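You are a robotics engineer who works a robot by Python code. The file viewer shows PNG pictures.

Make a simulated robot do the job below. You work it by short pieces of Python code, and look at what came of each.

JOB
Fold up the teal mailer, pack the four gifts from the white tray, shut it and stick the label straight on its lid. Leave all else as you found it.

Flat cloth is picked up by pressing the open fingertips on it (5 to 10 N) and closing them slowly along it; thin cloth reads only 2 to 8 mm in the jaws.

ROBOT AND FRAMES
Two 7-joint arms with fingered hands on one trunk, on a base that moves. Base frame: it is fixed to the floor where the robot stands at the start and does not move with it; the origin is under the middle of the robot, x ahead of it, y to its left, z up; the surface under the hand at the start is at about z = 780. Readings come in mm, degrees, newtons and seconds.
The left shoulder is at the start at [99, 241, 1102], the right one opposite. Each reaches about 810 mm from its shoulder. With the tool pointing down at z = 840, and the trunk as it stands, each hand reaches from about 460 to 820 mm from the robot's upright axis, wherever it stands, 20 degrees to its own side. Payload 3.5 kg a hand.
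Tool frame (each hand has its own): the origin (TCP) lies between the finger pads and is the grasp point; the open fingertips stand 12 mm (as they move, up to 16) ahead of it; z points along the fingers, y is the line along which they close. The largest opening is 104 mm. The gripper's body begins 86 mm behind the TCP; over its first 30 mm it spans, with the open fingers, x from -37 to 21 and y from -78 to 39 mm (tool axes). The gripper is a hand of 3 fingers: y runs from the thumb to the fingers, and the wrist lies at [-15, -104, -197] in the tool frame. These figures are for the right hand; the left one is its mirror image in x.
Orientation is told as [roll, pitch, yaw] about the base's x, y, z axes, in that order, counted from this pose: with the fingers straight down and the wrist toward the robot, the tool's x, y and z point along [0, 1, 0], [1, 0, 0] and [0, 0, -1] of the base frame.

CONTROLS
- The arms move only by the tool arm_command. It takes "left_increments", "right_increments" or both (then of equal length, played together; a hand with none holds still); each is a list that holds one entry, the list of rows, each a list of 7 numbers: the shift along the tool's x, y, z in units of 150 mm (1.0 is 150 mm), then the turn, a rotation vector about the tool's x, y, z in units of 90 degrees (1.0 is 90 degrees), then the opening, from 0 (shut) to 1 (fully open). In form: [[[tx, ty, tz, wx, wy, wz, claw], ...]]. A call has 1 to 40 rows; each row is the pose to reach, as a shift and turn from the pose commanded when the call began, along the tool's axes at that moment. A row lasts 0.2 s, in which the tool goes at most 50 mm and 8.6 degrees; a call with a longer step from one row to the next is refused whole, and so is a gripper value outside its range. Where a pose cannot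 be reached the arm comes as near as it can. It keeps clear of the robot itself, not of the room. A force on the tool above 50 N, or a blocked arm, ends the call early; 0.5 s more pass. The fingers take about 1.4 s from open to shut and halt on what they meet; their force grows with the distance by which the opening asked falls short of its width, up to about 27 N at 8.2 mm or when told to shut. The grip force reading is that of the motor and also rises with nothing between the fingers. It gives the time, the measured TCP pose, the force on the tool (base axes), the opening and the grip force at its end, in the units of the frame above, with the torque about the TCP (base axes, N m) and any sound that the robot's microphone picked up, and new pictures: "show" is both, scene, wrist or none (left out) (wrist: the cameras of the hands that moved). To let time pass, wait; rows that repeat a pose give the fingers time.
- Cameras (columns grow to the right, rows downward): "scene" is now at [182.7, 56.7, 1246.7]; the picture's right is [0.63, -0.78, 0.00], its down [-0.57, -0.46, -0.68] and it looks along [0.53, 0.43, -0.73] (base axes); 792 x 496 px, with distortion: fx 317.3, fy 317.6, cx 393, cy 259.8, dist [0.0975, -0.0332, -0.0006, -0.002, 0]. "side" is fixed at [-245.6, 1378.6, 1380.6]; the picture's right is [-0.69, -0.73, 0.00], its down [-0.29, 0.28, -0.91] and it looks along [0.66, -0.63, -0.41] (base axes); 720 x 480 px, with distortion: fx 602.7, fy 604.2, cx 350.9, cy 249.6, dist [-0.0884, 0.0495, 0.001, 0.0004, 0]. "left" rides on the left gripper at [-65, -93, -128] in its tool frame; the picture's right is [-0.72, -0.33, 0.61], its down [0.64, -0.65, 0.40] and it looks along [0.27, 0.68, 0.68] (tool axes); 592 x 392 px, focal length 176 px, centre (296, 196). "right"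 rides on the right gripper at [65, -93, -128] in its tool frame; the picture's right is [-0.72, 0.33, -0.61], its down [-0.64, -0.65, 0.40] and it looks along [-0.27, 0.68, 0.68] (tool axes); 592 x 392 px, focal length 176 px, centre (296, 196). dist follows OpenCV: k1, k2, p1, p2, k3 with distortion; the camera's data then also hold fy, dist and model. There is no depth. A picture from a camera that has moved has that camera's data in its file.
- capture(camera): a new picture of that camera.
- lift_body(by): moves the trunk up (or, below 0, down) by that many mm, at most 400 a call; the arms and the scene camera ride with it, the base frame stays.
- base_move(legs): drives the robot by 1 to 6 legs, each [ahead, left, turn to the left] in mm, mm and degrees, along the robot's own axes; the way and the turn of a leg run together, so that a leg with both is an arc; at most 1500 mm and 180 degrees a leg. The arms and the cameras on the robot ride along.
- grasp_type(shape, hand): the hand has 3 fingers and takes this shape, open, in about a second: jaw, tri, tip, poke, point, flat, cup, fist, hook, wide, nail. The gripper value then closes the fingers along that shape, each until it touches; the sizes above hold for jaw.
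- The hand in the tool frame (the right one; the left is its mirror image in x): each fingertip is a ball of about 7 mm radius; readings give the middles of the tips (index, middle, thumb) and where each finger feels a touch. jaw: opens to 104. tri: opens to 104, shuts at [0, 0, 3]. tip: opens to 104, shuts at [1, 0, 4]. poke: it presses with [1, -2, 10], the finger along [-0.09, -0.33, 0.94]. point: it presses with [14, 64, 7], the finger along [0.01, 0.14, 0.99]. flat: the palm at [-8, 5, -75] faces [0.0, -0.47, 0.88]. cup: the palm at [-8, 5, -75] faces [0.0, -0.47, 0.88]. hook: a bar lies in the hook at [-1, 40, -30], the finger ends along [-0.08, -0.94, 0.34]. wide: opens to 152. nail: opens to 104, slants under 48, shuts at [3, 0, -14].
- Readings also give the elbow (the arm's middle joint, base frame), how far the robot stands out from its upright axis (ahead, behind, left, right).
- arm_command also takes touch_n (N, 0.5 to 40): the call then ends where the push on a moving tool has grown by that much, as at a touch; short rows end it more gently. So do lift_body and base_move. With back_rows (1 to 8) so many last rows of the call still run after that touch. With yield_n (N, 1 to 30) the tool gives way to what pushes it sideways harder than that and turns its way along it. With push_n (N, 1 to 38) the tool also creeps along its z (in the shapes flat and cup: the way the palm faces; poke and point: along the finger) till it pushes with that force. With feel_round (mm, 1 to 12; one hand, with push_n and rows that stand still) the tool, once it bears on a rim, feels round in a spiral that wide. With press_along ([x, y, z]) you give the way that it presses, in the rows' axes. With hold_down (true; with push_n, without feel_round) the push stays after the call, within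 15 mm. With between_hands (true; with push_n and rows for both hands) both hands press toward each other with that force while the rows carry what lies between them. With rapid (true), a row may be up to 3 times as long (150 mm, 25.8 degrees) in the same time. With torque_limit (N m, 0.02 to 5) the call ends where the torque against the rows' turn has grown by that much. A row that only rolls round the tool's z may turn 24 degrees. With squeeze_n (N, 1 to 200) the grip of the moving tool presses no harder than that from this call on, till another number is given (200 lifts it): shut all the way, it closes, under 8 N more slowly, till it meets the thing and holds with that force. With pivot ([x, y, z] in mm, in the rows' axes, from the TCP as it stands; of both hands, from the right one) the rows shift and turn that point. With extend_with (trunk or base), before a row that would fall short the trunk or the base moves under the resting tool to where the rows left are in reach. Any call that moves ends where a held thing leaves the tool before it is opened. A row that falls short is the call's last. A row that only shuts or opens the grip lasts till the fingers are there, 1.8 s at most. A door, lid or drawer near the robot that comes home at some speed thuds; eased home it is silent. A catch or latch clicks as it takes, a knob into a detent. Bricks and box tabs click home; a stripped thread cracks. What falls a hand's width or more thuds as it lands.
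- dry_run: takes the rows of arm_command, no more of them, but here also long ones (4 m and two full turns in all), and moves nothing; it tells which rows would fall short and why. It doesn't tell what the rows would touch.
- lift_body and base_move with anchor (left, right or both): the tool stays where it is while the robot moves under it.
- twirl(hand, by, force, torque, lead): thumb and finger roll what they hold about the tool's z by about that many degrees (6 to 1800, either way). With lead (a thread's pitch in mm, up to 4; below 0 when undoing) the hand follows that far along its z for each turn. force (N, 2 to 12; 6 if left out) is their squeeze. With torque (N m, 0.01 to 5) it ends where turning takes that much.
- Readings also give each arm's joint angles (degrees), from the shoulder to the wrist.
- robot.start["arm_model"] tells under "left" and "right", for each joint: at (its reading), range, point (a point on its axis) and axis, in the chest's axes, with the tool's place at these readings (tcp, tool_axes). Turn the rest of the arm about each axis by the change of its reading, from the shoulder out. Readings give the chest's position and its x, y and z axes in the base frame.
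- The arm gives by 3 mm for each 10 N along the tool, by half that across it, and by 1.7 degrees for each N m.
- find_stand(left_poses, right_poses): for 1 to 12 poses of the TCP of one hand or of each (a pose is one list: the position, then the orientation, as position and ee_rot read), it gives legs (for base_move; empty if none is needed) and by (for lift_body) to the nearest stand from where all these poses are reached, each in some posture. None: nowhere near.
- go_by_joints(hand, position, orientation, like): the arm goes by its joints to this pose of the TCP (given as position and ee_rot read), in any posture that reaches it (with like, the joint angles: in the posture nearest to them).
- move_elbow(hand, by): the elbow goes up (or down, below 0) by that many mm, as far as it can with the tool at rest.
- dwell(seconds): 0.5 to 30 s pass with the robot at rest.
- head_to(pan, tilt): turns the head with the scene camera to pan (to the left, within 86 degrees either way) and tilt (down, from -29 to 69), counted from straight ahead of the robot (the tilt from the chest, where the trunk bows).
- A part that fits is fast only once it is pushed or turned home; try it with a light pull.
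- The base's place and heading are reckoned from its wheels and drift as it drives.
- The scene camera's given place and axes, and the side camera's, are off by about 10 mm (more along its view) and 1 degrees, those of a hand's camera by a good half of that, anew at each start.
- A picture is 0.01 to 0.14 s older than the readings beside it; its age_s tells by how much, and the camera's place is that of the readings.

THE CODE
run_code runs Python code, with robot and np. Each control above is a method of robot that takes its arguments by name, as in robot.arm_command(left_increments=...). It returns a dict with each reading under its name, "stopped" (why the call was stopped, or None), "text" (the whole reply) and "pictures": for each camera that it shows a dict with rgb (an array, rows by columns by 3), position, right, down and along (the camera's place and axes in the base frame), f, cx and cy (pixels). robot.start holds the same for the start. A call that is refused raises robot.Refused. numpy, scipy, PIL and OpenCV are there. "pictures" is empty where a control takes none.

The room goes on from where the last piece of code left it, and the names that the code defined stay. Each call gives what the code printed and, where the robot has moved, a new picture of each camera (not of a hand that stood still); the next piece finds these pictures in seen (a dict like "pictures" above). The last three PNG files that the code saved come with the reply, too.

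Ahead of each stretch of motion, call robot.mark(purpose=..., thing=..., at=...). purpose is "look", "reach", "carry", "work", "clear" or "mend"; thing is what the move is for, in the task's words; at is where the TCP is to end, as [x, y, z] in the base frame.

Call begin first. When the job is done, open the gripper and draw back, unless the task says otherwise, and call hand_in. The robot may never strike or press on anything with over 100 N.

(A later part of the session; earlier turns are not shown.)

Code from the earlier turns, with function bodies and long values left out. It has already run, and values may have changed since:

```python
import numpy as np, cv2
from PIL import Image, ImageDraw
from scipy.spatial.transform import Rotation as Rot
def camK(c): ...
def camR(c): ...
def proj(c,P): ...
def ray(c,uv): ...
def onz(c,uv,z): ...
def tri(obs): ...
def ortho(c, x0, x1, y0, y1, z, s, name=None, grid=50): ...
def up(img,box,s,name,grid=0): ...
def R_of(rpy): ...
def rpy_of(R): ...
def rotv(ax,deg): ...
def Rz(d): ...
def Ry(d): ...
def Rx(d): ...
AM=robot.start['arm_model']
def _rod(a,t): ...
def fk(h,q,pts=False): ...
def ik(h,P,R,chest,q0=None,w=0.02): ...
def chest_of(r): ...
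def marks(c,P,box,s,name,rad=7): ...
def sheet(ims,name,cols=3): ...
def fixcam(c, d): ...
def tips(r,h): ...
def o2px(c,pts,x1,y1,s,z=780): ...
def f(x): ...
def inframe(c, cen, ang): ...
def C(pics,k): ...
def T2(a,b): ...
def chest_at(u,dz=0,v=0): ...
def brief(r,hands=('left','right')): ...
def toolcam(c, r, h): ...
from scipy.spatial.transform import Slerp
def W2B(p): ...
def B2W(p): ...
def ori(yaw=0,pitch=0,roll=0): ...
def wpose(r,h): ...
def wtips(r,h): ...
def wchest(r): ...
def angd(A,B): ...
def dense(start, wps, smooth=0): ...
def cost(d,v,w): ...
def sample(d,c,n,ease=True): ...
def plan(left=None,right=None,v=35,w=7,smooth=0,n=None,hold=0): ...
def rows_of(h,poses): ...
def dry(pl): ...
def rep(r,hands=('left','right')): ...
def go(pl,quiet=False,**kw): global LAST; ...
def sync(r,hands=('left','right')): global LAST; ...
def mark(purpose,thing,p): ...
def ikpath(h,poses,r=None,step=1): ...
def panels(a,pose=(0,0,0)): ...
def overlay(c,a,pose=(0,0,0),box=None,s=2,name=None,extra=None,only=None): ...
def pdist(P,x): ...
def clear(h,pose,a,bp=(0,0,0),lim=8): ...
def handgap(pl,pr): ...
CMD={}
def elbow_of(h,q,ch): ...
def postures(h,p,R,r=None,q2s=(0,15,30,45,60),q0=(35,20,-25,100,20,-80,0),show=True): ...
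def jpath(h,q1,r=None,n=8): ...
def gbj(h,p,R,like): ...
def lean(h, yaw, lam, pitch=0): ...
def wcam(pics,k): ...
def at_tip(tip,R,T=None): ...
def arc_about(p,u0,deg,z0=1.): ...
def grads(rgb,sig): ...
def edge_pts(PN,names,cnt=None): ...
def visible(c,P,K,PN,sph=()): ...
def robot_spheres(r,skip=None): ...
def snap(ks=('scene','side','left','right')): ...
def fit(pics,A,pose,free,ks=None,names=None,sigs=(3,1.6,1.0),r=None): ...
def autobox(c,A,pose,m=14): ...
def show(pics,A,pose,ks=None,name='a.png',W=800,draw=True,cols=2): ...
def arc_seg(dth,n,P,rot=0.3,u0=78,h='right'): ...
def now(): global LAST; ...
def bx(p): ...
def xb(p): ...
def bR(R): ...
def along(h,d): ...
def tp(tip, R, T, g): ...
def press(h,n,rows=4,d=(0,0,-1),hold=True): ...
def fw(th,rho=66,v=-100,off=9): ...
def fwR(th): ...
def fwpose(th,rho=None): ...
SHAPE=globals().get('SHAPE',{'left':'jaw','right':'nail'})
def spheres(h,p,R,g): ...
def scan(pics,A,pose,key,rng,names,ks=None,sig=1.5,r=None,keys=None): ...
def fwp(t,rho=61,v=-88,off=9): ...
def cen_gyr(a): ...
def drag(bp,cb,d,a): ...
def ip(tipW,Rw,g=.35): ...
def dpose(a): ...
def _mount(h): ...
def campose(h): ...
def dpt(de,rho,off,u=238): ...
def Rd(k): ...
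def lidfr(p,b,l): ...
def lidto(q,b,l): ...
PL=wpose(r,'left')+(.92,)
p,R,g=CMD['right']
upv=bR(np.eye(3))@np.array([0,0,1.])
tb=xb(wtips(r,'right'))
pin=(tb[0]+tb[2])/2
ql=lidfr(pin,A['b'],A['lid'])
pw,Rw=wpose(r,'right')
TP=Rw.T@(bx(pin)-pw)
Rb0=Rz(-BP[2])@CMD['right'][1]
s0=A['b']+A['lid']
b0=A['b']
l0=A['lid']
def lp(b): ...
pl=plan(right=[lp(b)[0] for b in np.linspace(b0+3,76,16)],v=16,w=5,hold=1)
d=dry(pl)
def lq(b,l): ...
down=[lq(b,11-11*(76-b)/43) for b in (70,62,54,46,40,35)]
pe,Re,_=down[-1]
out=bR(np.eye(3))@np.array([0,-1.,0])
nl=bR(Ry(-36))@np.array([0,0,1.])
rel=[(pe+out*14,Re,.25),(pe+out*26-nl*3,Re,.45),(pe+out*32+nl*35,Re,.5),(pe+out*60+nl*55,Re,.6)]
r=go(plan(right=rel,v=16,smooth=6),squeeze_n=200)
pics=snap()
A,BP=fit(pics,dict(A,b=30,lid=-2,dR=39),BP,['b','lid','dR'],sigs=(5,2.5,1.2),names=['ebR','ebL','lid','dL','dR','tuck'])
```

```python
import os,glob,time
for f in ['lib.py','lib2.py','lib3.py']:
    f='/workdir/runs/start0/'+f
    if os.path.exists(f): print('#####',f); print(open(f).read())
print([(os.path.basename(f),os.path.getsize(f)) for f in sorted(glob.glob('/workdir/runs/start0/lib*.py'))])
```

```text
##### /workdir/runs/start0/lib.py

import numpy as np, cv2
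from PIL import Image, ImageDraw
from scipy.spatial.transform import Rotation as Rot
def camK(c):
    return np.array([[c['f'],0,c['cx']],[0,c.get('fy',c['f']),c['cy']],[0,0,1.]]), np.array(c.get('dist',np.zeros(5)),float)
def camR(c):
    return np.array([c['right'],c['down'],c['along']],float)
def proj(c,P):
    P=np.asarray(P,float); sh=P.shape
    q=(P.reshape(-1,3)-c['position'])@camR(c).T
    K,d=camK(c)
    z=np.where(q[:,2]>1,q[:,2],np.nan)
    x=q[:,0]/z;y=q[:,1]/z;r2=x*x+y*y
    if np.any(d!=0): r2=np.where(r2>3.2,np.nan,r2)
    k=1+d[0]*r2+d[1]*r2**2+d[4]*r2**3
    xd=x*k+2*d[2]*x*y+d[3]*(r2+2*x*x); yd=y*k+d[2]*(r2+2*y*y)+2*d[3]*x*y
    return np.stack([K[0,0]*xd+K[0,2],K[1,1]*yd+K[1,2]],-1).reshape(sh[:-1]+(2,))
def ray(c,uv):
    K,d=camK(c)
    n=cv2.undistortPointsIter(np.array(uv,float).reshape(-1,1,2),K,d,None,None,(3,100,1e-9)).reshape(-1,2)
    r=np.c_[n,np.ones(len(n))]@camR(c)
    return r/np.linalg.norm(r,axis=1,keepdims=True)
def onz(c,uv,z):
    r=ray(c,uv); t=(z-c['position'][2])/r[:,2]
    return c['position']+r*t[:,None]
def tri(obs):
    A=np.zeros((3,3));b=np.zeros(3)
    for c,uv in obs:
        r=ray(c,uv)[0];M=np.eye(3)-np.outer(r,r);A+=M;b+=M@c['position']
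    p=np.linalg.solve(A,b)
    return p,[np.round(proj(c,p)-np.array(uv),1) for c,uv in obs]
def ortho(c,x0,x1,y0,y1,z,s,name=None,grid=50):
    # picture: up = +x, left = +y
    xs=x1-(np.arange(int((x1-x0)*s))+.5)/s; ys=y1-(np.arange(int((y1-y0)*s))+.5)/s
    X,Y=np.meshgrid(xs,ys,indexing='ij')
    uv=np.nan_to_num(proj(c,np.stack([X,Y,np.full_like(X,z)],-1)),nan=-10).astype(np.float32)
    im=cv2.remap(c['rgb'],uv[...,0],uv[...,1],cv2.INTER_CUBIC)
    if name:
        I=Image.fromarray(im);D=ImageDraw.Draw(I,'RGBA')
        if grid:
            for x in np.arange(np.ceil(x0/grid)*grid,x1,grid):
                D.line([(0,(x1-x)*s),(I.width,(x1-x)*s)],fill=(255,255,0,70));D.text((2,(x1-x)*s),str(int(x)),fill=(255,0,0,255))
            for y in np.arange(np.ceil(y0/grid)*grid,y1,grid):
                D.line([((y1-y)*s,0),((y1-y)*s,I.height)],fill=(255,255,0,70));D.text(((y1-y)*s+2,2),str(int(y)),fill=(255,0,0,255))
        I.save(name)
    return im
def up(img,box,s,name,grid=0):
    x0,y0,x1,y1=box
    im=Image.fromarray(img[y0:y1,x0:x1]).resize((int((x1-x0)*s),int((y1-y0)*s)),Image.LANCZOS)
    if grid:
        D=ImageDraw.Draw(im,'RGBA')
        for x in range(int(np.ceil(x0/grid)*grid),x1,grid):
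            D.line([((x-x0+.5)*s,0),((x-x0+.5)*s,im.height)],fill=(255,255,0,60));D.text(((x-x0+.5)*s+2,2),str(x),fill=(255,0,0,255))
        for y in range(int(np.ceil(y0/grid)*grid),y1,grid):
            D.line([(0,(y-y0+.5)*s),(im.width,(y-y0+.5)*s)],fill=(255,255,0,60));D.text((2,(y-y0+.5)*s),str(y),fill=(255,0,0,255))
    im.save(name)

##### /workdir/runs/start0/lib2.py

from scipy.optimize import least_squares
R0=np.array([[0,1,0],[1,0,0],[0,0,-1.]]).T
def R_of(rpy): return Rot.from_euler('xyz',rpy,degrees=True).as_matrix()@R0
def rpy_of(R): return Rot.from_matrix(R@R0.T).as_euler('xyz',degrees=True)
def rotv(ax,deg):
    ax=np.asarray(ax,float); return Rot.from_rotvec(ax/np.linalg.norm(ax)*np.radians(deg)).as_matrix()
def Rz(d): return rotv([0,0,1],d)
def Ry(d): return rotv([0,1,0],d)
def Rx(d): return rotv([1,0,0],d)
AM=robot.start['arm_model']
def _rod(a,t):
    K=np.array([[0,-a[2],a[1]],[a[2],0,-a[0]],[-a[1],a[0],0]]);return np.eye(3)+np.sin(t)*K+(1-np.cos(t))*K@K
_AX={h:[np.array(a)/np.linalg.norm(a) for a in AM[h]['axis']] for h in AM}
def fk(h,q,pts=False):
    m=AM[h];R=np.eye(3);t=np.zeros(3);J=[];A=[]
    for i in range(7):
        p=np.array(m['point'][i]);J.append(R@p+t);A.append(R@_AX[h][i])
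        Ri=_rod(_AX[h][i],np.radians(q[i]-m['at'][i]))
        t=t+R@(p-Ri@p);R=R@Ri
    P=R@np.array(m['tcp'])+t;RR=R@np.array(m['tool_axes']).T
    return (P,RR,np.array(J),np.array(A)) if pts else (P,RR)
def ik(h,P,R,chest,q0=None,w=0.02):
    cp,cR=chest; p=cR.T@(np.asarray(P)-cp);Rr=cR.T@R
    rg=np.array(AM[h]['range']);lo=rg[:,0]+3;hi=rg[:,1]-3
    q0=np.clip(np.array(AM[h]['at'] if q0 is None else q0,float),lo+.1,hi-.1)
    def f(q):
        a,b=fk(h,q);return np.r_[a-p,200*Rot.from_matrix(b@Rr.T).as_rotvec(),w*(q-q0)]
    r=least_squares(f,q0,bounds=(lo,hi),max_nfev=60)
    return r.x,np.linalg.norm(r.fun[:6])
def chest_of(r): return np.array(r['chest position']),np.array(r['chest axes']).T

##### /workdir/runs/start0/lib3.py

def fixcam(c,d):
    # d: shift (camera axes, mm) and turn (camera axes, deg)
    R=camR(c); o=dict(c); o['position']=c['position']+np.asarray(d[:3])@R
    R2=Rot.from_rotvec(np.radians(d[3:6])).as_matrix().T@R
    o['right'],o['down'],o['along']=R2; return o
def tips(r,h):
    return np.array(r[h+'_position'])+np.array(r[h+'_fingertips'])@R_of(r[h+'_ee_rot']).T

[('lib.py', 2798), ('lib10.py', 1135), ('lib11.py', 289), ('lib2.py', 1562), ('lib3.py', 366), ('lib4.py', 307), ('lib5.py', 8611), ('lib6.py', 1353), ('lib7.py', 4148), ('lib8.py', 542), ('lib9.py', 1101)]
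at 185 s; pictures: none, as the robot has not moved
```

```python
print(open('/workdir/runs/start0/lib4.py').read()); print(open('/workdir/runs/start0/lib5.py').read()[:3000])
pics=snap()
show(pics,A,BP)
Image.fromarray(pics['scene']['rgb']).resize((1584,992),Image.LANCZOS).save('b.png')
Image.fromarray(pics['side']['rgb']).resize((1440,960),Image.LANCZOS).save('c.png')
print(A,BP); rep(LAST)
```

```text
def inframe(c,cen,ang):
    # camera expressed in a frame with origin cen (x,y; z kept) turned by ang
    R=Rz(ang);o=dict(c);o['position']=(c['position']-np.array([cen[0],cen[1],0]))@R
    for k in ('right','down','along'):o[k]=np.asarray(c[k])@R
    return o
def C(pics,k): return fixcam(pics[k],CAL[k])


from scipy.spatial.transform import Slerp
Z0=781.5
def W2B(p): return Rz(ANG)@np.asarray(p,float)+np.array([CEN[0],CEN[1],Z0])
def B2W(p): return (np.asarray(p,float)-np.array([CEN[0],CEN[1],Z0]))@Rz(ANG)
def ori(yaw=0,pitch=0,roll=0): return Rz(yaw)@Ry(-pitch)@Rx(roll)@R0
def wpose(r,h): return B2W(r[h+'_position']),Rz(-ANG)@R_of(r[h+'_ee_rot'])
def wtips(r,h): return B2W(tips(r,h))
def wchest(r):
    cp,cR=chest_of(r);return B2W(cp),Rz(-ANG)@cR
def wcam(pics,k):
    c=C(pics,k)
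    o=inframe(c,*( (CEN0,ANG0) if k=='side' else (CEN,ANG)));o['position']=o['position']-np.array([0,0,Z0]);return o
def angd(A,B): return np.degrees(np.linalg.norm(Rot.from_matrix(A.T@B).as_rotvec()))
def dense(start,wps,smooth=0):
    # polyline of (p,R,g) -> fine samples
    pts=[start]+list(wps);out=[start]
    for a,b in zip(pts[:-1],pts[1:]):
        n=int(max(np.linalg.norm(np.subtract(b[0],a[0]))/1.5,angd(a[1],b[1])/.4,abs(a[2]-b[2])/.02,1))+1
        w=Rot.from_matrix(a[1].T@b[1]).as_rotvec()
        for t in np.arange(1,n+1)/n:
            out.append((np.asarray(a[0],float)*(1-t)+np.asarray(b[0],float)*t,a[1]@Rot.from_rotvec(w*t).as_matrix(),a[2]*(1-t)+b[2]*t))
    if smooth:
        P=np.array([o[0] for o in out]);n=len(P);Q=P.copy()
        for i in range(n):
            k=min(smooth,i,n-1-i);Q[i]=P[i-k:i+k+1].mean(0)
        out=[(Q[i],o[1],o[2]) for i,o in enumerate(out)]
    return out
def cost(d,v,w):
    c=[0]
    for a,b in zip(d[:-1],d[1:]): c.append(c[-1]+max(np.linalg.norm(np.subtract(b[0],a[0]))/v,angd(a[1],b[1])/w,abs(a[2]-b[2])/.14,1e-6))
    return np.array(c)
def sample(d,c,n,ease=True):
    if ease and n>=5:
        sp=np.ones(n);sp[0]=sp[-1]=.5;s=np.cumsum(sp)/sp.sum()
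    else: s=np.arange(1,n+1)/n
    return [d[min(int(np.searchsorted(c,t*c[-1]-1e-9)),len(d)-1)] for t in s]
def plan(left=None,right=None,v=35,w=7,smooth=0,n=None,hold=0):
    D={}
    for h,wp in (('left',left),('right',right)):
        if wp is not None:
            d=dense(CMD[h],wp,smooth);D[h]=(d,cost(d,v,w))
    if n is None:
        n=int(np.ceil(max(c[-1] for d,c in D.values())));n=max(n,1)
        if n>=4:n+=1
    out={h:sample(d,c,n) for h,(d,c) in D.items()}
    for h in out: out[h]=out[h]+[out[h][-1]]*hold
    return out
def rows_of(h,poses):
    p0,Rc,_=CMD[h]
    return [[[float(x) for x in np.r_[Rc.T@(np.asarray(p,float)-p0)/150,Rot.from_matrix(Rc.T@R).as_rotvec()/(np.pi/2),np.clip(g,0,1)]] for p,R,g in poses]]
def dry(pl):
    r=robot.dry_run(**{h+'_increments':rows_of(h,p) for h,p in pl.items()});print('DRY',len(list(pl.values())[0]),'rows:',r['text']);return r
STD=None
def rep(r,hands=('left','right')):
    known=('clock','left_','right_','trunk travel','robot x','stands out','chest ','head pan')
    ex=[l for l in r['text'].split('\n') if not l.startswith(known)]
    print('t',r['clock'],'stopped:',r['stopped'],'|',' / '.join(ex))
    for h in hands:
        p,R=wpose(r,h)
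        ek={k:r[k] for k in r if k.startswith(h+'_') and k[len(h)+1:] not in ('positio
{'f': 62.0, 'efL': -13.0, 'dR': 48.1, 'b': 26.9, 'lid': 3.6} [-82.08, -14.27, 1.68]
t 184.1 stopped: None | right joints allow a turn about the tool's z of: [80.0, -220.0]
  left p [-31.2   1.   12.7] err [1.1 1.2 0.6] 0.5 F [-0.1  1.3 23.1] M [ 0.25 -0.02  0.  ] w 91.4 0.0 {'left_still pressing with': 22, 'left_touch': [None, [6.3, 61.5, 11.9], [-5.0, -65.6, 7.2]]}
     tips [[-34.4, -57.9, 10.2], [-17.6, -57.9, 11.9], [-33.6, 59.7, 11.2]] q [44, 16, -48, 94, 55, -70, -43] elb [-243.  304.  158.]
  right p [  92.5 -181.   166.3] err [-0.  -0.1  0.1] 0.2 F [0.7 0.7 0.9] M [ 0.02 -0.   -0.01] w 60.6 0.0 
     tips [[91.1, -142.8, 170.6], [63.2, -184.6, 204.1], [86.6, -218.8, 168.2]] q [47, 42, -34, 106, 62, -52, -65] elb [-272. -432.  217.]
at 188 s; pictures: a.png, b.png, c.png
```

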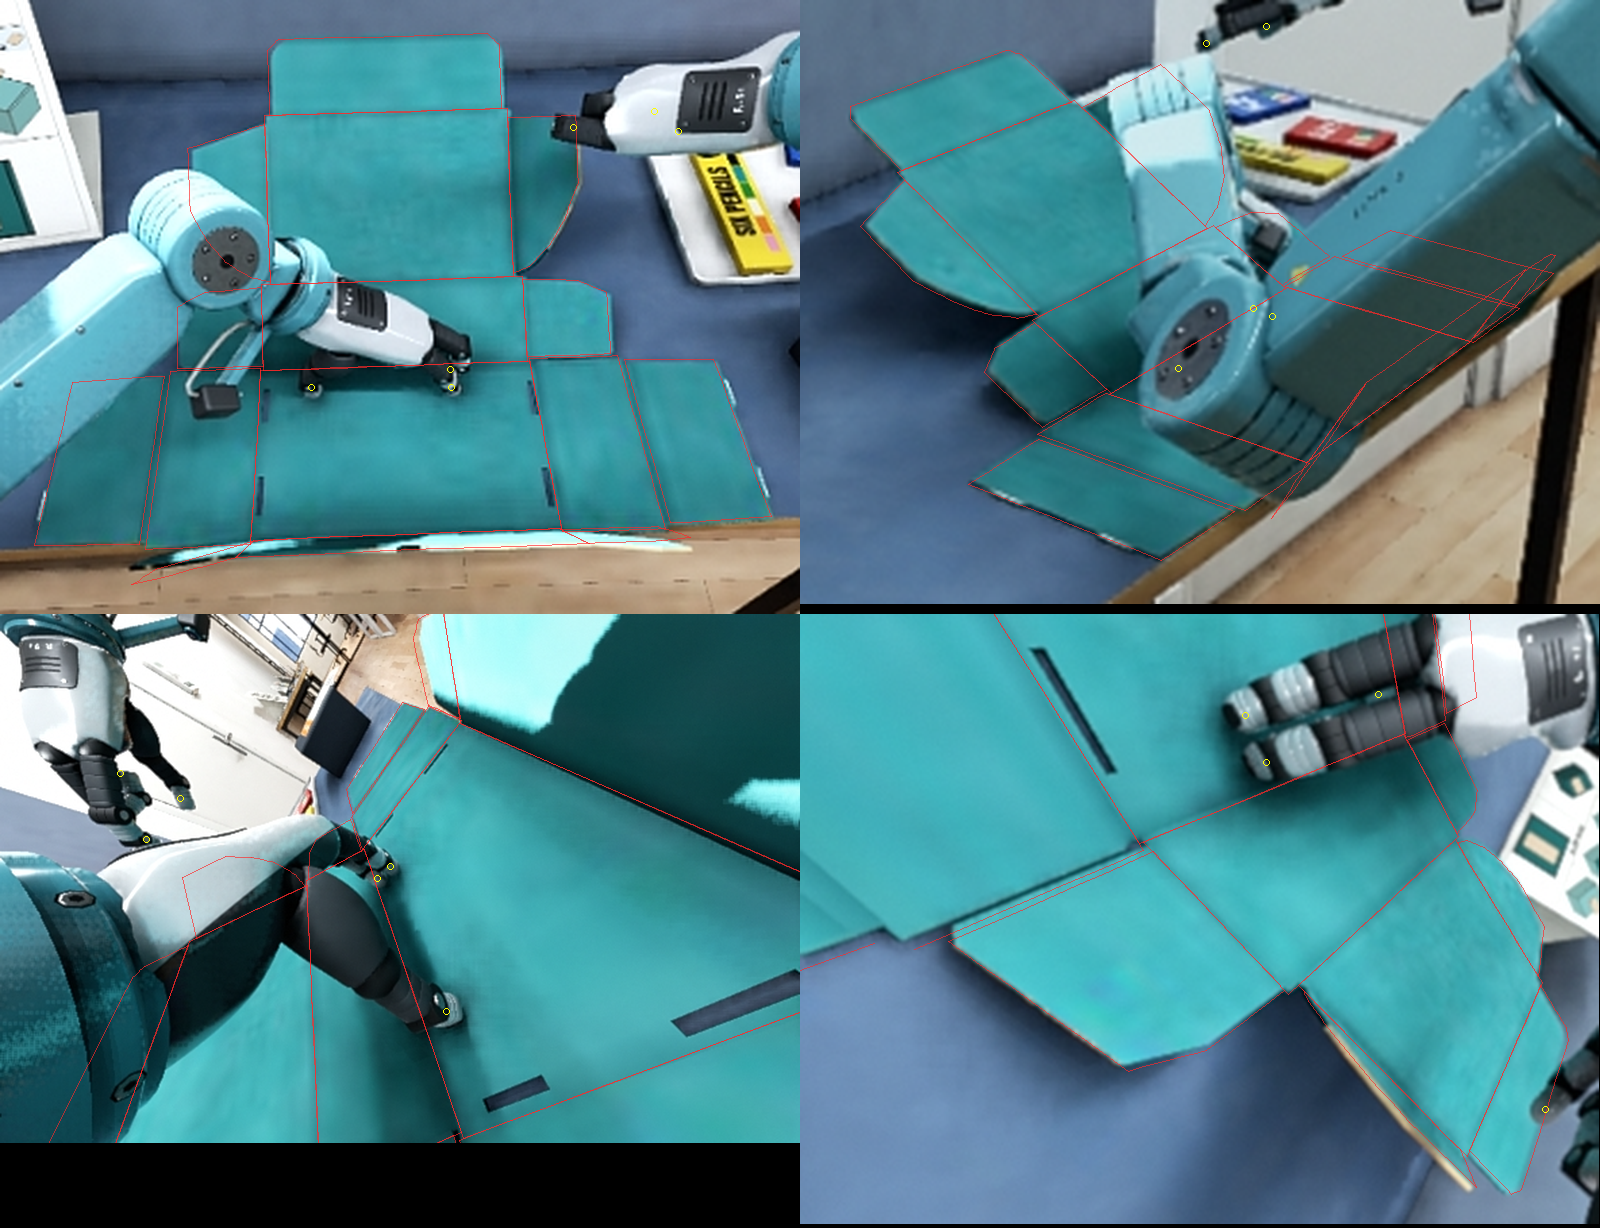

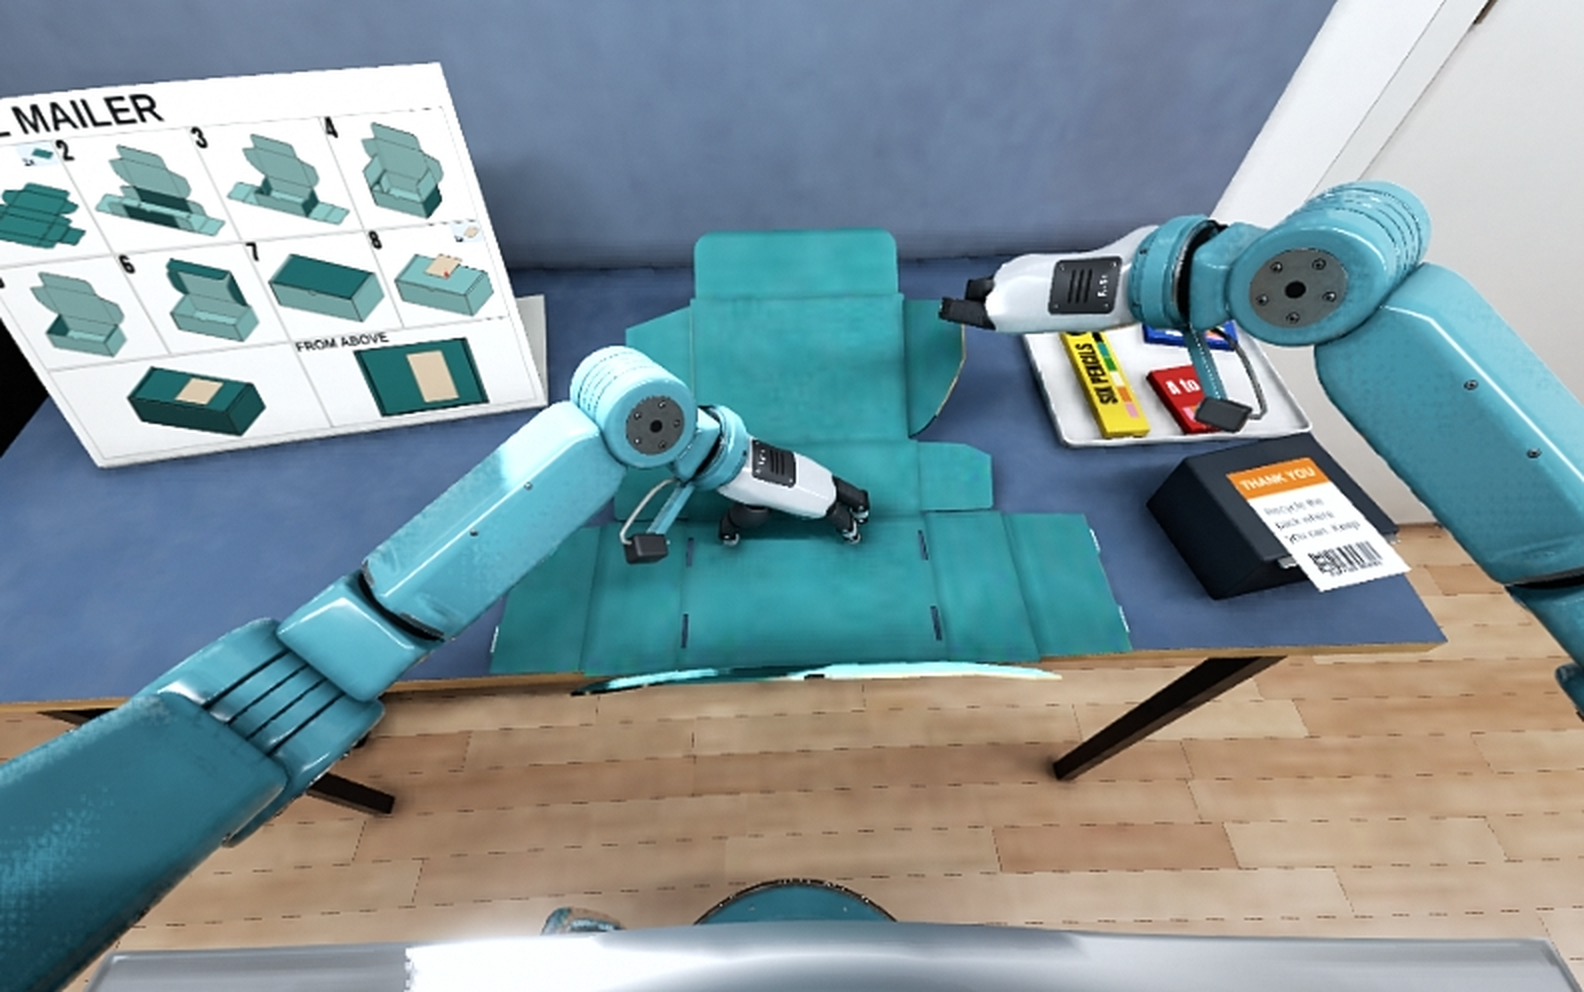

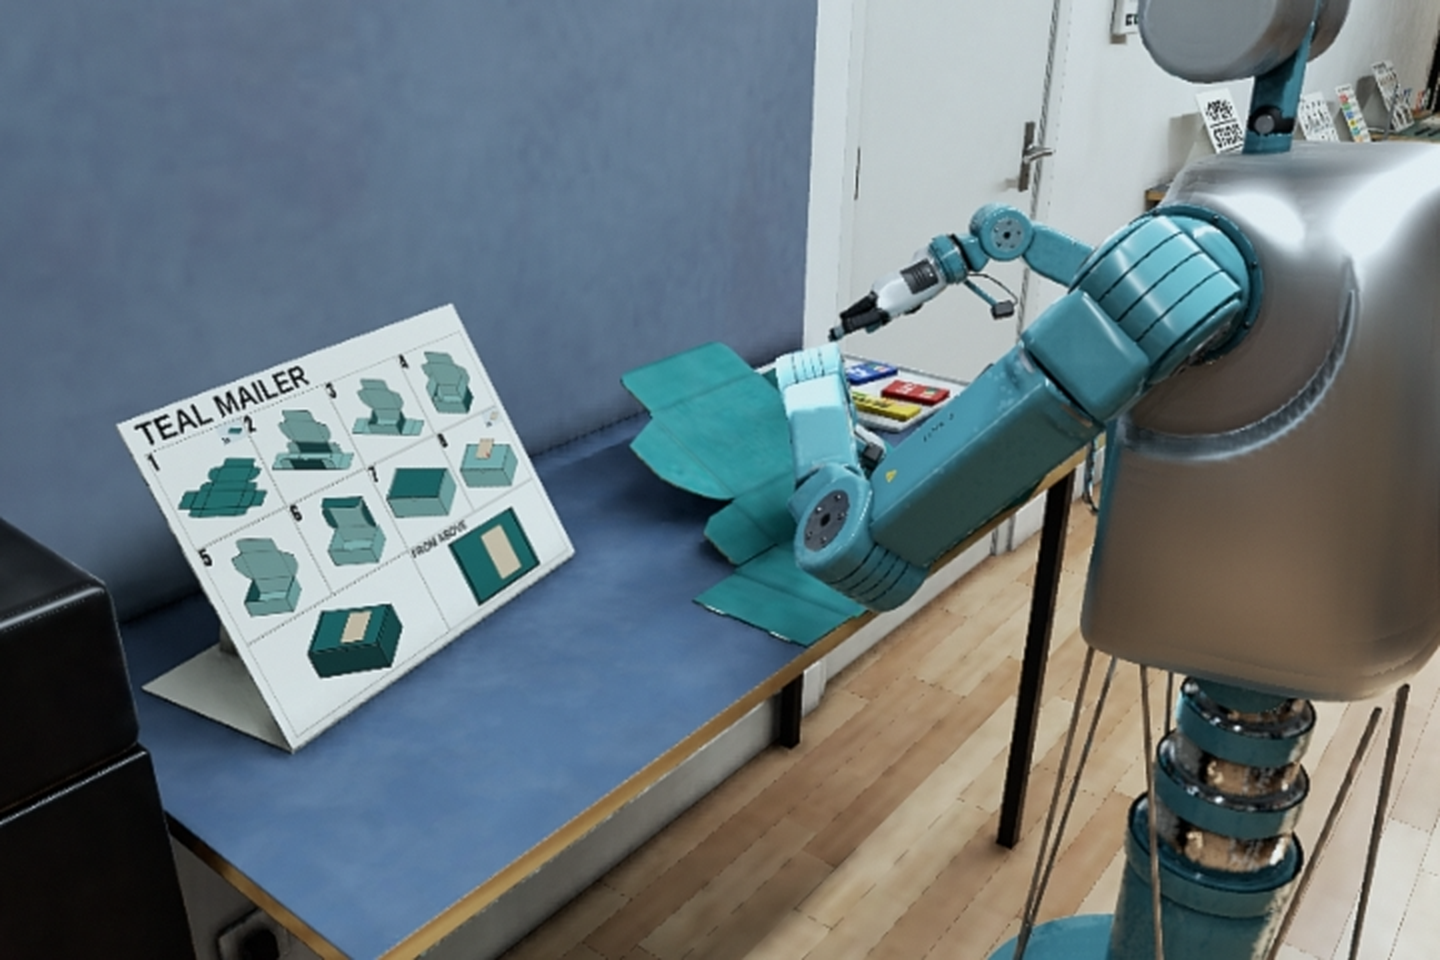

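```python
np.set_printoptions(suppress=True,linewidth=200)
print(AM['right']['range'],AM['left']['range'])
a=dict(A);a['b']=134;a['lid']=8
for u,v,lam,yaw in [(-35,100,15,-90),(-35,100,30,-90),(-35,100,40,-90),(-35,140,15,-90),(-35,140,30,-90),(-35,160,15,-90),(-35,160,25,-90),(-20,160,30,-90),(-20,160,40,-90),(-10,165,45,-90),(-20,130,45,-90)]:
    R=bR(lean('left',yaw,lam));p=bx((u,v,13))
    print(u,v,lam,yaw,{k:x for k,x in clear('left',(p,R,1),a,BP,10).items() if k.split('/')[1] not in('base','table','oL','iL')})
print(LAST['left_fingertips'],LAST['right_fingertips'])
import inspect
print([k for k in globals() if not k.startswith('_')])
```

```text
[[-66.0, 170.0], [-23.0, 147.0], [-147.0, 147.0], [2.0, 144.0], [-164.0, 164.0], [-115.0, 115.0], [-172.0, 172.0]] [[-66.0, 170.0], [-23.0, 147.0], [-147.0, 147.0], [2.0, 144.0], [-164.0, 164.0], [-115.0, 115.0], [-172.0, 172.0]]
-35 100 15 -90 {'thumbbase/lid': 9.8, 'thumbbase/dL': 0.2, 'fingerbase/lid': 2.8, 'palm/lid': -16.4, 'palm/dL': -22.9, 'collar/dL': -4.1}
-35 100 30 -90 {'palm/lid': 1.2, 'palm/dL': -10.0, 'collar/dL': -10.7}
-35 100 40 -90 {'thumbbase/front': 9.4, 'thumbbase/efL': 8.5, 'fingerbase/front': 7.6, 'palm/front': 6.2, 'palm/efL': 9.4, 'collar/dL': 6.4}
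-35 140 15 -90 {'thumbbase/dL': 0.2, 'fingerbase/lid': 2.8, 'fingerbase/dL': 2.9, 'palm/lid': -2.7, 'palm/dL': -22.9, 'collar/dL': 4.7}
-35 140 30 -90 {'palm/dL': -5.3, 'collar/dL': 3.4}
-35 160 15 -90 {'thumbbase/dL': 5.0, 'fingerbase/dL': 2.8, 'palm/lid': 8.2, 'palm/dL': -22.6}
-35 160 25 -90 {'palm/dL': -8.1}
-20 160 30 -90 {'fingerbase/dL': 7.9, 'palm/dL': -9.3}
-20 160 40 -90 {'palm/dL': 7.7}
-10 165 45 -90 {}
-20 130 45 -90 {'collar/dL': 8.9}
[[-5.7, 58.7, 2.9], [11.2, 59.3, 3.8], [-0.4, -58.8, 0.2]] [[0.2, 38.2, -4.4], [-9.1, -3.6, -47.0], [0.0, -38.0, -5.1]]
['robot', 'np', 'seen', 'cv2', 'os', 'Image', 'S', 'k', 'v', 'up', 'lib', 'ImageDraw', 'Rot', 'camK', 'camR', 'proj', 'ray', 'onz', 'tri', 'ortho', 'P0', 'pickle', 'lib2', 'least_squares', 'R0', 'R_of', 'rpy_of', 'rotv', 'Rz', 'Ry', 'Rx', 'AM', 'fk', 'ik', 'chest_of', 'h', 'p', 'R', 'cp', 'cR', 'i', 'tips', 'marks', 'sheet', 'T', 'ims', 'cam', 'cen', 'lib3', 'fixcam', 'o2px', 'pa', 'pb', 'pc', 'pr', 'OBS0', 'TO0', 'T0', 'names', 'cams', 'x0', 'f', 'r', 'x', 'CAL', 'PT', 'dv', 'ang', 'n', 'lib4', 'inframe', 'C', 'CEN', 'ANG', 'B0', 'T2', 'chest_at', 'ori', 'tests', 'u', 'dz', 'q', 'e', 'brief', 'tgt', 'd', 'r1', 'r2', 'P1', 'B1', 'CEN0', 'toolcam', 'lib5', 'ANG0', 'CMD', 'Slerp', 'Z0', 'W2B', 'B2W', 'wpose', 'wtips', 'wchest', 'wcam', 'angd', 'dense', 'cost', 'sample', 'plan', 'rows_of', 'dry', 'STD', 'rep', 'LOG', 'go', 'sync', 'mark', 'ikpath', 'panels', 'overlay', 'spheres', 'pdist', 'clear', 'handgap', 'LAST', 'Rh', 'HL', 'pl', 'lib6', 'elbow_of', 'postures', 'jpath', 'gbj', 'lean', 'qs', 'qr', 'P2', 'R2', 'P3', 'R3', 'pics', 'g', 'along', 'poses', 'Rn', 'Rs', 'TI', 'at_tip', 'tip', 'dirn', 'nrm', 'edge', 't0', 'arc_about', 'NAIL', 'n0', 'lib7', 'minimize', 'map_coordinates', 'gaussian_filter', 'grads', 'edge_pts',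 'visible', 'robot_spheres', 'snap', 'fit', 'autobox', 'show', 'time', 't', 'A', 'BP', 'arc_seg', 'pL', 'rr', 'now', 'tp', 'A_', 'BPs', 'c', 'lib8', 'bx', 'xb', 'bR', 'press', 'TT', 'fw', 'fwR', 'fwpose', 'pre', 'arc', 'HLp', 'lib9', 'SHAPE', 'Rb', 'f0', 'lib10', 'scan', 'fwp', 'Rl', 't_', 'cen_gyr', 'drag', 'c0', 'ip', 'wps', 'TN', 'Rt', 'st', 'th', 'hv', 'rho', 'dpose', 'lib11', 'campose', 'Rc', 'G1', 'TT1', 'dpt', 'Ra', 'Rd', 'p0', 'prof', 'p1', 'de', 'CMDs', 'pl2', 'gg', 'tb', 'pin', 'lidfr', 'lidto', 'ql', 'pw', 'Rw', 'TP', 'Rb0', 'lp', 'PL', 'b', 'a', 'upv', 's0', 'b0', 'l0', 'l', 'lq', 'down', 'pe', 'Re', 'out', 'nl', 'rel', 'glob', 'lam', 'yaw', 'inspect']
at 188 s; pictures: none, as the robot has not moved
```

```python
src='''
DISP=np.array([(2,-354),(-101,-380),(-72,-497),(31,-471)],float)
LABQ=np.array([(-17,-382),(-126,-408),(-111,-483),(-3,-456)],float)
def poly2(Q,x):
    E=np.roll(Q,-1,0)-Q;d=x-Q;sg=E[:,0]*d[:,1]-E[:,1]*d[:,0]
    if (sg>=0).all() or (sg<=0).all():return 0.
    t=np.clip((d*E).sum(1)/(E*E).sum(1),0,1);return np.linalg.norm(Q+E*t[:,None]-x,axis=1).min()
TRAY=np.array([(75,-280),(370,-280),(370,-560),(75,-560)],float)
def edge_u(v): return -155-0.0297*v
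def envd(c,r):
    o={}
    o['disp']=np.hypot(poly2(DISP,c[:2]),max(c[2]-76,0))-r
    o['label']=np.hypot(poly2(LABQ,c[:2]),c[2]-74)-r
    o['tray']=np.hypot(poly2(TRAY,c[:2]),max(c[2]-22,0))-r
    o['table']=np.hypot(max(edge_u(c[1])-c[0],0),max(c[2],0))-r
    return o
def PD(P,X):
    n=np.cross(P[1]-P[0],P[2]-P[1]);n/=np.linalg.norm(n);d=(X-P[0])@n;q=X-d[:,None]*n
    E=np.roll(P,-1,0)-P;sg=np.cross(E[None],q[:,None]-P[None])@n
    ins=(sg>=0).all(1)|(sg<=0).all(1)
    t=np.clip(((X[:,None]-P[None])*E[None]).sum(2)/(E*E).sum(1),0,1)
    return np.where(ins,abs(d),np.linalg.norm(P[None]+E[None]*t[...,None]-X[:,None],axis=2).min(1))
def clr(h,pose,a,bp=None,lim=8,env=True,skip=()):
    bp=BP if bp is None else bp;S_=spheres(h,*pose);X=np.array([s[0] for s in S_]);r=np.array([s[1] for s in S_]);res={}
    for k,P in panels(a,bp).items():
        if k in skip:continue
        d=PD(P,X)-r-1.2
        for i in np.where(d<lim)[0]:key=S_[i][2]+'/'+k;res[key]=round(min(float(d[i]),res.get(key,1e9)),1)
    if env:
        for c,rad,n in S_:
            for k,d in envd(c,rad).items():
                if k not in skip and d<(lim if k=='table' else 22):key=n+'/'+k;res[key]=round(min(float(d),res.get(key,1e9)),1)
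    return res
def gap(h,pose,a,names,bp=None,parts=None):
    bp=BP if bp is None else bp;S_=[s for s in spheres(h,*pose) if parts is None or s[2] in parts];X=np.array([s[0] for s in S_]);r=np.array([s[1] for s in S_]);PN=panels(a,bp)
    return min((PD(PN[k],X)-r-1.2).min() for k in names)
def slide(h,pose,d,a,names,parts=None,want=0,start=40):
    # come from pose+d*start along -d till the hand touches the panels (d in box frame)
    p,R,g=pose;d=Rz(BP[2])@np.asarray(d,float);s=start
    for i in range(60):
        e=gap(h,(p+d*s,R,g),a,names,parts=parts)-want
        if e<.1:break
        s-=e
        if s<-40:break
    return (p+d*s,R,g),round(float(s),1)
def armchk(h,poses,r=None,step=1,q=None):
    r=r or LAST;q=np.array(r[h+'_joint angles']) if q is None else q;ch=wchest(r)
    for i,(p,R,g) in enumerate(poses):
        q,e=ik(h,p,R,ch,q);P,RR,J,A_=fk(h,q,True);J=ch[0]+J@ch[1].T
        m=min((d,k) for t in np.linspace(0,1,7) for k,d in envd(J[3]*(1-t)+J[5]*t,48).items())
        if i%step==0 or i==len(poses)-1 or e>2: print(i,np.round(p),np.round(q).astype(int),round(e,1),'elb',np.round(J[3]),'wr',np.round(J[5]),'env',round(m[0]),m[1])
    return q
def tipj(h,which,g):
    m=1 if h=='right' else -1;y=7.3+52*g
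    return np.array({'i':(6*m,y,3.5),'m':(-11*m,y,4),'f':(-2.5*m,y,3.8),'t':(0,-y-.5,2.5)}[which])
def com(a):
    M=0;C_=np.zeros(3)
    for k,P in panels(a).items():
        for i in range(1,len(P)-1):
            ar=np.linalg.norm(np.cross(P[i]-P[0],P[i+1]-P[0]))/2;M+=ar;C_+=ar*(P[0]+P[i]+P[i+1])/3
    return C_/M,M
'''
open('/workdir/runs/start0/lib12.py','w').write(src);exec(src)
print('com',com(A))
a=dict(A);a['b']=131;a['lid']=6
res=[]
for yaw in (-90,-80,-70):
  for lam in (25,30,35,40):
    for u in (-40,-30,-20):
      for v in (90,110):
        R=bR(lean('left',yaw,lam));p=bx((u,v,12))
        c=clr('left',(p,R,1),a,lim=30,env=False,skip=('base','oL','iL'))
        res.append((min(c.values()) if c else 30,yaw,lam,u,v,min(c,key=c.get) if c else ''))
for x in sorted(res,reverse=True)[:14]:print(x)
print()
for th,rho in [(27,108),(40,106),(55,102),(70,96),(85,86),(100,70),(115,62),(131,60)]:
    a=dict(A);a['b']=th;a['lid']=5
    t=np.radians(th);dv_=np.array([np.cos(t),0,np.sin(t)]);nb=np.array([np.sin(t),0,-np.cos(t)])
    Rb=lean('right',15,-55)
    ps=tp(np.array([76,-100,1])+rho*dv_+nb*8,Rb,tipj('right','m',1),1)
    ps,s=slide('right',ps,nb,a,['back','lid'],parts=('finger','fingerbase'),start=25)
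    print(th,s,np.round(ps[0]),clr('right',ps,a))
```

```text
com (array([71.53321159,  0.33867889, 34.20495239]), np.float64(194494.0))
(13.3, -70, 40, -20, 110, 'thumbbase/front')
(11.7, -70, 35, -30, 110, 'thumbbase/front')
(11.0, -70, 30, -40, 110, 'thumbbase/front')
(10.2, -80, 40, -20, 110, 'collar/dL')
(8.7, -80, 40, -30, 110, 'palm/front')
(8.7, -90, 40, -30, 110, 'palm/front')
(8.7, -90, 40, -30, 90, 'palm/front')
(8.6, -80, 35, -30, 110, 'collar/dL')
(8.6, -90, 35, -40, 110, 'fingerbase/front')
(8.4, -90, 35, -40, 90, 'collar/dL')
(8.3, -70, 40, -20, 90, 'collar/lid')
(8.2, -80, 35, -40, 110, 'thumbbase/efL')
(7.5, -80, 30, -40, 110, 'collar/dL')
(7.3, -80, 40, -20, 90, 'collar/dL')

27 19.1 [  48. -123.   37.] {'finger/lid': 0.1, 'fingerbase/lid': 3.7, 'finger/dR': 0.1, 'fingerbase/dR': 2.8}
40 14.0 [  34. -123.   64.] {'finger/lid': 0.0, 'fingerbase/lid': 4.1, 'finger/dR': 0.0, 'fingerbase/dR': 3.5}
55 8.1 [  11. -124.   87.] {'finger/lid': 0.0, 'fingerbase/lid': 5.3, 'finger/dR': 0.3, 'fingerbase/dR': 5.1}
70 4.4 [ -16. -125.   98.] {'finger/lid': 0.1, 'finger/dR': 2.2}
85 1.7 [ -44. -126.   97.] {'finger/back': 6.3, 'finger/lid': 0.1, 'finger/dR': 4.7}
100 0.0 [ -65. -126.   83.] {'finger/back': -0.0, 'finger/lid': 0.7, 'finger/ebR': 5.8, 'finger/dR': 4.0}
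115 0.0 [ -80. -127.   72.] {'finger/back': -0.0, 'finger/lid': 3.6, 'finger/ebR': 6.7, 'thumb/dR': -0.9, 'thumbbase/dR': -1.9}
131 0.1 [ -94. -127.   63.] {'finger/back': -0.0, 'finger/lid': 7.6, 'finger/ebR': 7.4, 'thumb/dR': -7.3, 'thumbbase/dR': 1.8}
at 188 s; pictures: none, as the robot has not moved
```

```python
SHAPE['right']='jaw'
def bwpose(th,rho,yaw,lam,v=-100,extra=0,lid=5,g=1):
    a=dict(A);a['b']=th;a['lid']=lid
    t=np.radians(th);dv_=np.array([np.cos(t),0,np.sin(t)]);nb=np.array([np.sin(t),0,-np.cos(t)])
    ps=tp(np.array([76,v,1])+rho*dv_+nb*8,lean('right',yaw,lam),tipj('right','m',g),g)
    ps,s=slide('right',ps,nb,a,['back','lid'],parts=('finger','fingerbase'),start=25)
    return (ps[0]+Rz(BP[2])@nb*extra,ps[1],g),a
for th,rho,yaw,lam in [(100,70,22,-52),(115,62,32,-48),(131,60,42,-44)]:
    ps,a=bwpose(th,rho,yaw,lam);print(th,np.round(ps[0]),clr('right',ps,a))
BP0=list(BP)
c0_=bx((0,130,0));dlt=-2.8
cn=c0_+Rz(dlt)@(np.array([BP[0],BP[1],0])-c0_);BPn=[float(cn[0]),float(cn[1]),BP[2]+dlt];print('BPn',BPn)
BP=list(BPn)
Rn_=lean('left',-87.4,8)@Rx(-1.2)
nud=tp((-73.9,-90,14.5),Rn_,(-5.7,59,3.2),1);print('nudge',nud[0],clr('left',nud,A))
print('thumb',xb(nud[0]+nud[1]@np.array([0,-59.5,2])))
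prenud=tp((-52,-88,15),Rn_,(-5.7,59,3.2),1)
RH=lean('left',-70,35)@Rx(-2.3)
hold1=tp((-15,55,15),RH,(-5.7,59,3.2),1);print('hold',xb(hold1[0]),xb(hold1[0]+hold1[1]@np.array([0,-59.5,2])),clr('left',hold1,A))
ps,a=bwpose(27,108,15,-55,extra=5)
preR=(ps[0]-ps[1][:,2]*80,ps[1],1);print('preR',preR[0],clr('right',preR,A,lim=15),'in',clr('right',ps,A))
BP=list(BP0)
midR=(np.array([70,-200,150.]),Slerp([0,1],Rot.from_matrix([CMD['right'][1],preR[1]]))(.6).as_matrix(),1)
CMD['right']=(CMD['right'][0],CMD['right'][1],1)
pl=plan(right=[midR,preR],v=35,w=8,smooth=15)
print(len(pl['right']));armchk('right',pl['right'],step=3)
for p in pl['right']:
    c=clr('right',p,A,lim=12)
    if c:print(np.round(p[0]),c)
armchk('left',[prenud,nud,hold1])
```

```text
100 [ -62. -133.   83.] {'finger/back': 0.9, 'finger/lid': 0.1, 'finger/ebR': 7.7, 'finger/dR': 5.6}
115 [ -74. -142.   71.] {'finger/back': 0.0, 'finger/lid': 0.0}
131 [ -83. -150.   62.] {'finger/back': -0.0, 'finger/lid': 1.7}
BPn [-88.43229046621641, -14.301043394556544, -1.1199999999999999]
nudge [-160.23315785  -43.66626281   17.23787154] {'thumb/base': 3.3, 'finger/base': 4.5, 'thumb/front': -0.7, 'finger/front': -0.5, 'thumb/table': 6.7}
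thumb [-73.45852993  28.64130124  14.02382249]
hold [-31.26644074 111.95207078  18.94899215] [-49.20867848 168.60378329  15.35600252] {'finger/base': 5.0, 'thumb/oL': 4.8, 'thumb/table': 7.0, 'finger/table': 7.2}
preR [  53.82036394 -192.8334692    78.58796306] {} in {'finger/lid': 3.2, 'fingerbase/lid': 5.2, 'finger/dR': 3.2, 'fingerbase/dR': 5.0, 'wrist/disp': 19.8}
16
0 [  91. -182.  165.] [ 47  42 -33 106  62 -53 -62] 0.0 elb [-270. -431.  216.] wr [ -49. -286.  306.] env 139 label
3 [  84. -188.  160.] [ 47  40 -30 101  69 -59 -46] 0.0 elb [-265. -426.  215.] wr [ -31. -305.  312.] env 137 label
6 [  76. -195.  154.] [ 47  39 -26  95  76 -62 -32] 0.0 elb [-262. -422.  213.] wr [ -15. -331.  307.] env 132 label
9 [  69. -199.  144.] [ 46  38 -23  89  82 -65 -18] 0.0 elb [-265. -419.  207.] wr [  -4. -356.  286.] env 120 label
12 [  61. -196.  108.] [ 41  35 -20  82  88 -63  -8] 0.0 elb [-276. -408.  189.] wr [  -1. -373.  231.] env 89 label
15 [  54. -193.   79.] [ 37  33 -18  76  92 -62   1] 0.0 elb [-286. -398.  173.] wr [  -7. -383.  179.] env 53 disp
[  66. -198.  132.] {'finger/dR': 9.6}
[  63. -197.  120.] {'finger/dR': 4.0}
[  61. -196.  108.] {'finger/dR': -2.6}
[  58. -195.   96.] {'finger/dR': 6.7}
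0 [-138.  -42.   18.] [ 34  15 -53 113  41 -76 -27] 0.0 elb [-286.  296.  126.] wr [-153.   66.  213.] env 125 table
1 [-160.  -44.   17.] [ 32  16 -55 117  39 -76 -25] 0.0 elb [-298.  299.  120.] wr [-175.   65.  213.] env 130 table
2 [-118.   98.   19.] [ 11  36 -45 134   7 -59 -22] 0.0 elb [-399.  402.  133.] wr [-247.  173.  186.] env 157 table
at 188 s; pictures: none, as the robot has not moved
```

```python
mark('reach','teal mailer, back wall',preR[0])
r=robot.grasp_type(shape='jaw',hand='right');LAST=r;SHAPE['right']='jaw'
print(np.round(wpose(r,'right')[0]-CMD['right'][0],1),r['right_fingertips'])
pm,Rm=wpose(r,'left');CMD['left']=(pm+np.array([-1,4,-11.]),CMD['left'][1],1)
midR=(np.array([66,-222,140.]),Slerp([0,1],Rot.from_matrix([CMD['right'][1],preR[1]]))(.7).as_matrix(),1)
preR=(preR[0]-preR[1][:,2]*6,preR[1],1)
pl=plan(left=[(pm+[0,0,5],Rm,1),(prenud[0]+[0,0,1],prenud[1],1)],right=[midR,preR],v=35,w=8,smooth=6)
print([clr('right',p,A,lim=4) for p in pl['right'] if clr('right',p,A,lim=4)],min(handgap(a_,b_) for a_,b_ in zip(pl['left'],pl['right'])))
d=dry(pl)
r=go(pl)
sync(r,('left',))
pics=snap();A,BP=fit(pics,A,BP,['u','v','yaw','b','f']);show(pics,A,BP)
```

```text
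[ 0.2 -0.   0.2] [[5.5, 57.3, 3.0], [-11.2, 51.0, 4.5], [0.8, -58.3, 1.6]]
[] (147.7, 'palm', 'fingerbase')
DRY 16 rows: every row is in reach
left fingertips at the last pose, as now bent (base frame): [[452.0, 261.0, 794.0], [469.0, 262.0, 796.0], [442.0, 378.0, 797.0]]
right fingertips at the last pose, as now bent (base frame): [[708.0, 212.0, 865.0], [716.0, 205.0, 851.0], [603.0, 170.0, 863.0]]
t 195.5 stopped: None | left joints allow a turn about the tool's z of: [190.0, -60.0] / right joints allow a turn about the tool's z of: [130.0, -50.0]
  left p [-139.3  -45.    17.2] err [-1.  -2.9 -1.5] 0.8 F [0.1 0.1 0.7] M [ 0.02 -0.    0.01] w 101.4 0.0 
     tips [[-143.1, -103.9, 14.1], [-126.2, -104.0, 15.4], [-140.4, 14.2, 14.4]] q [35, 15, -55, 113, 41, -76, -25] elb [-280.  293.  129.]
  right p [  55.2 -197.6   83.6] err [0.2 0.  1.6] 0.2 F [-0.5  0.8 -0.2] M [-0.   -0.03 -0.04] w 96.8 0.0 
     tips [[106.8, -176.7, 86.7], [113.4, -186.6, 71.3], [-2.3, -209.6, 83.6]] q [38, 34, -19, 76, 93, -62, 1] elb [-285. -404.  175.]
fit {'f': 66.3, 'efL': -13.0, 'dR': 48.1, 'b': 26.3, 'lid': 3.6} [-80.98, -15.34, 1.14] 1075
at 197 s; pictures: scene, right, left, side, a.png
```

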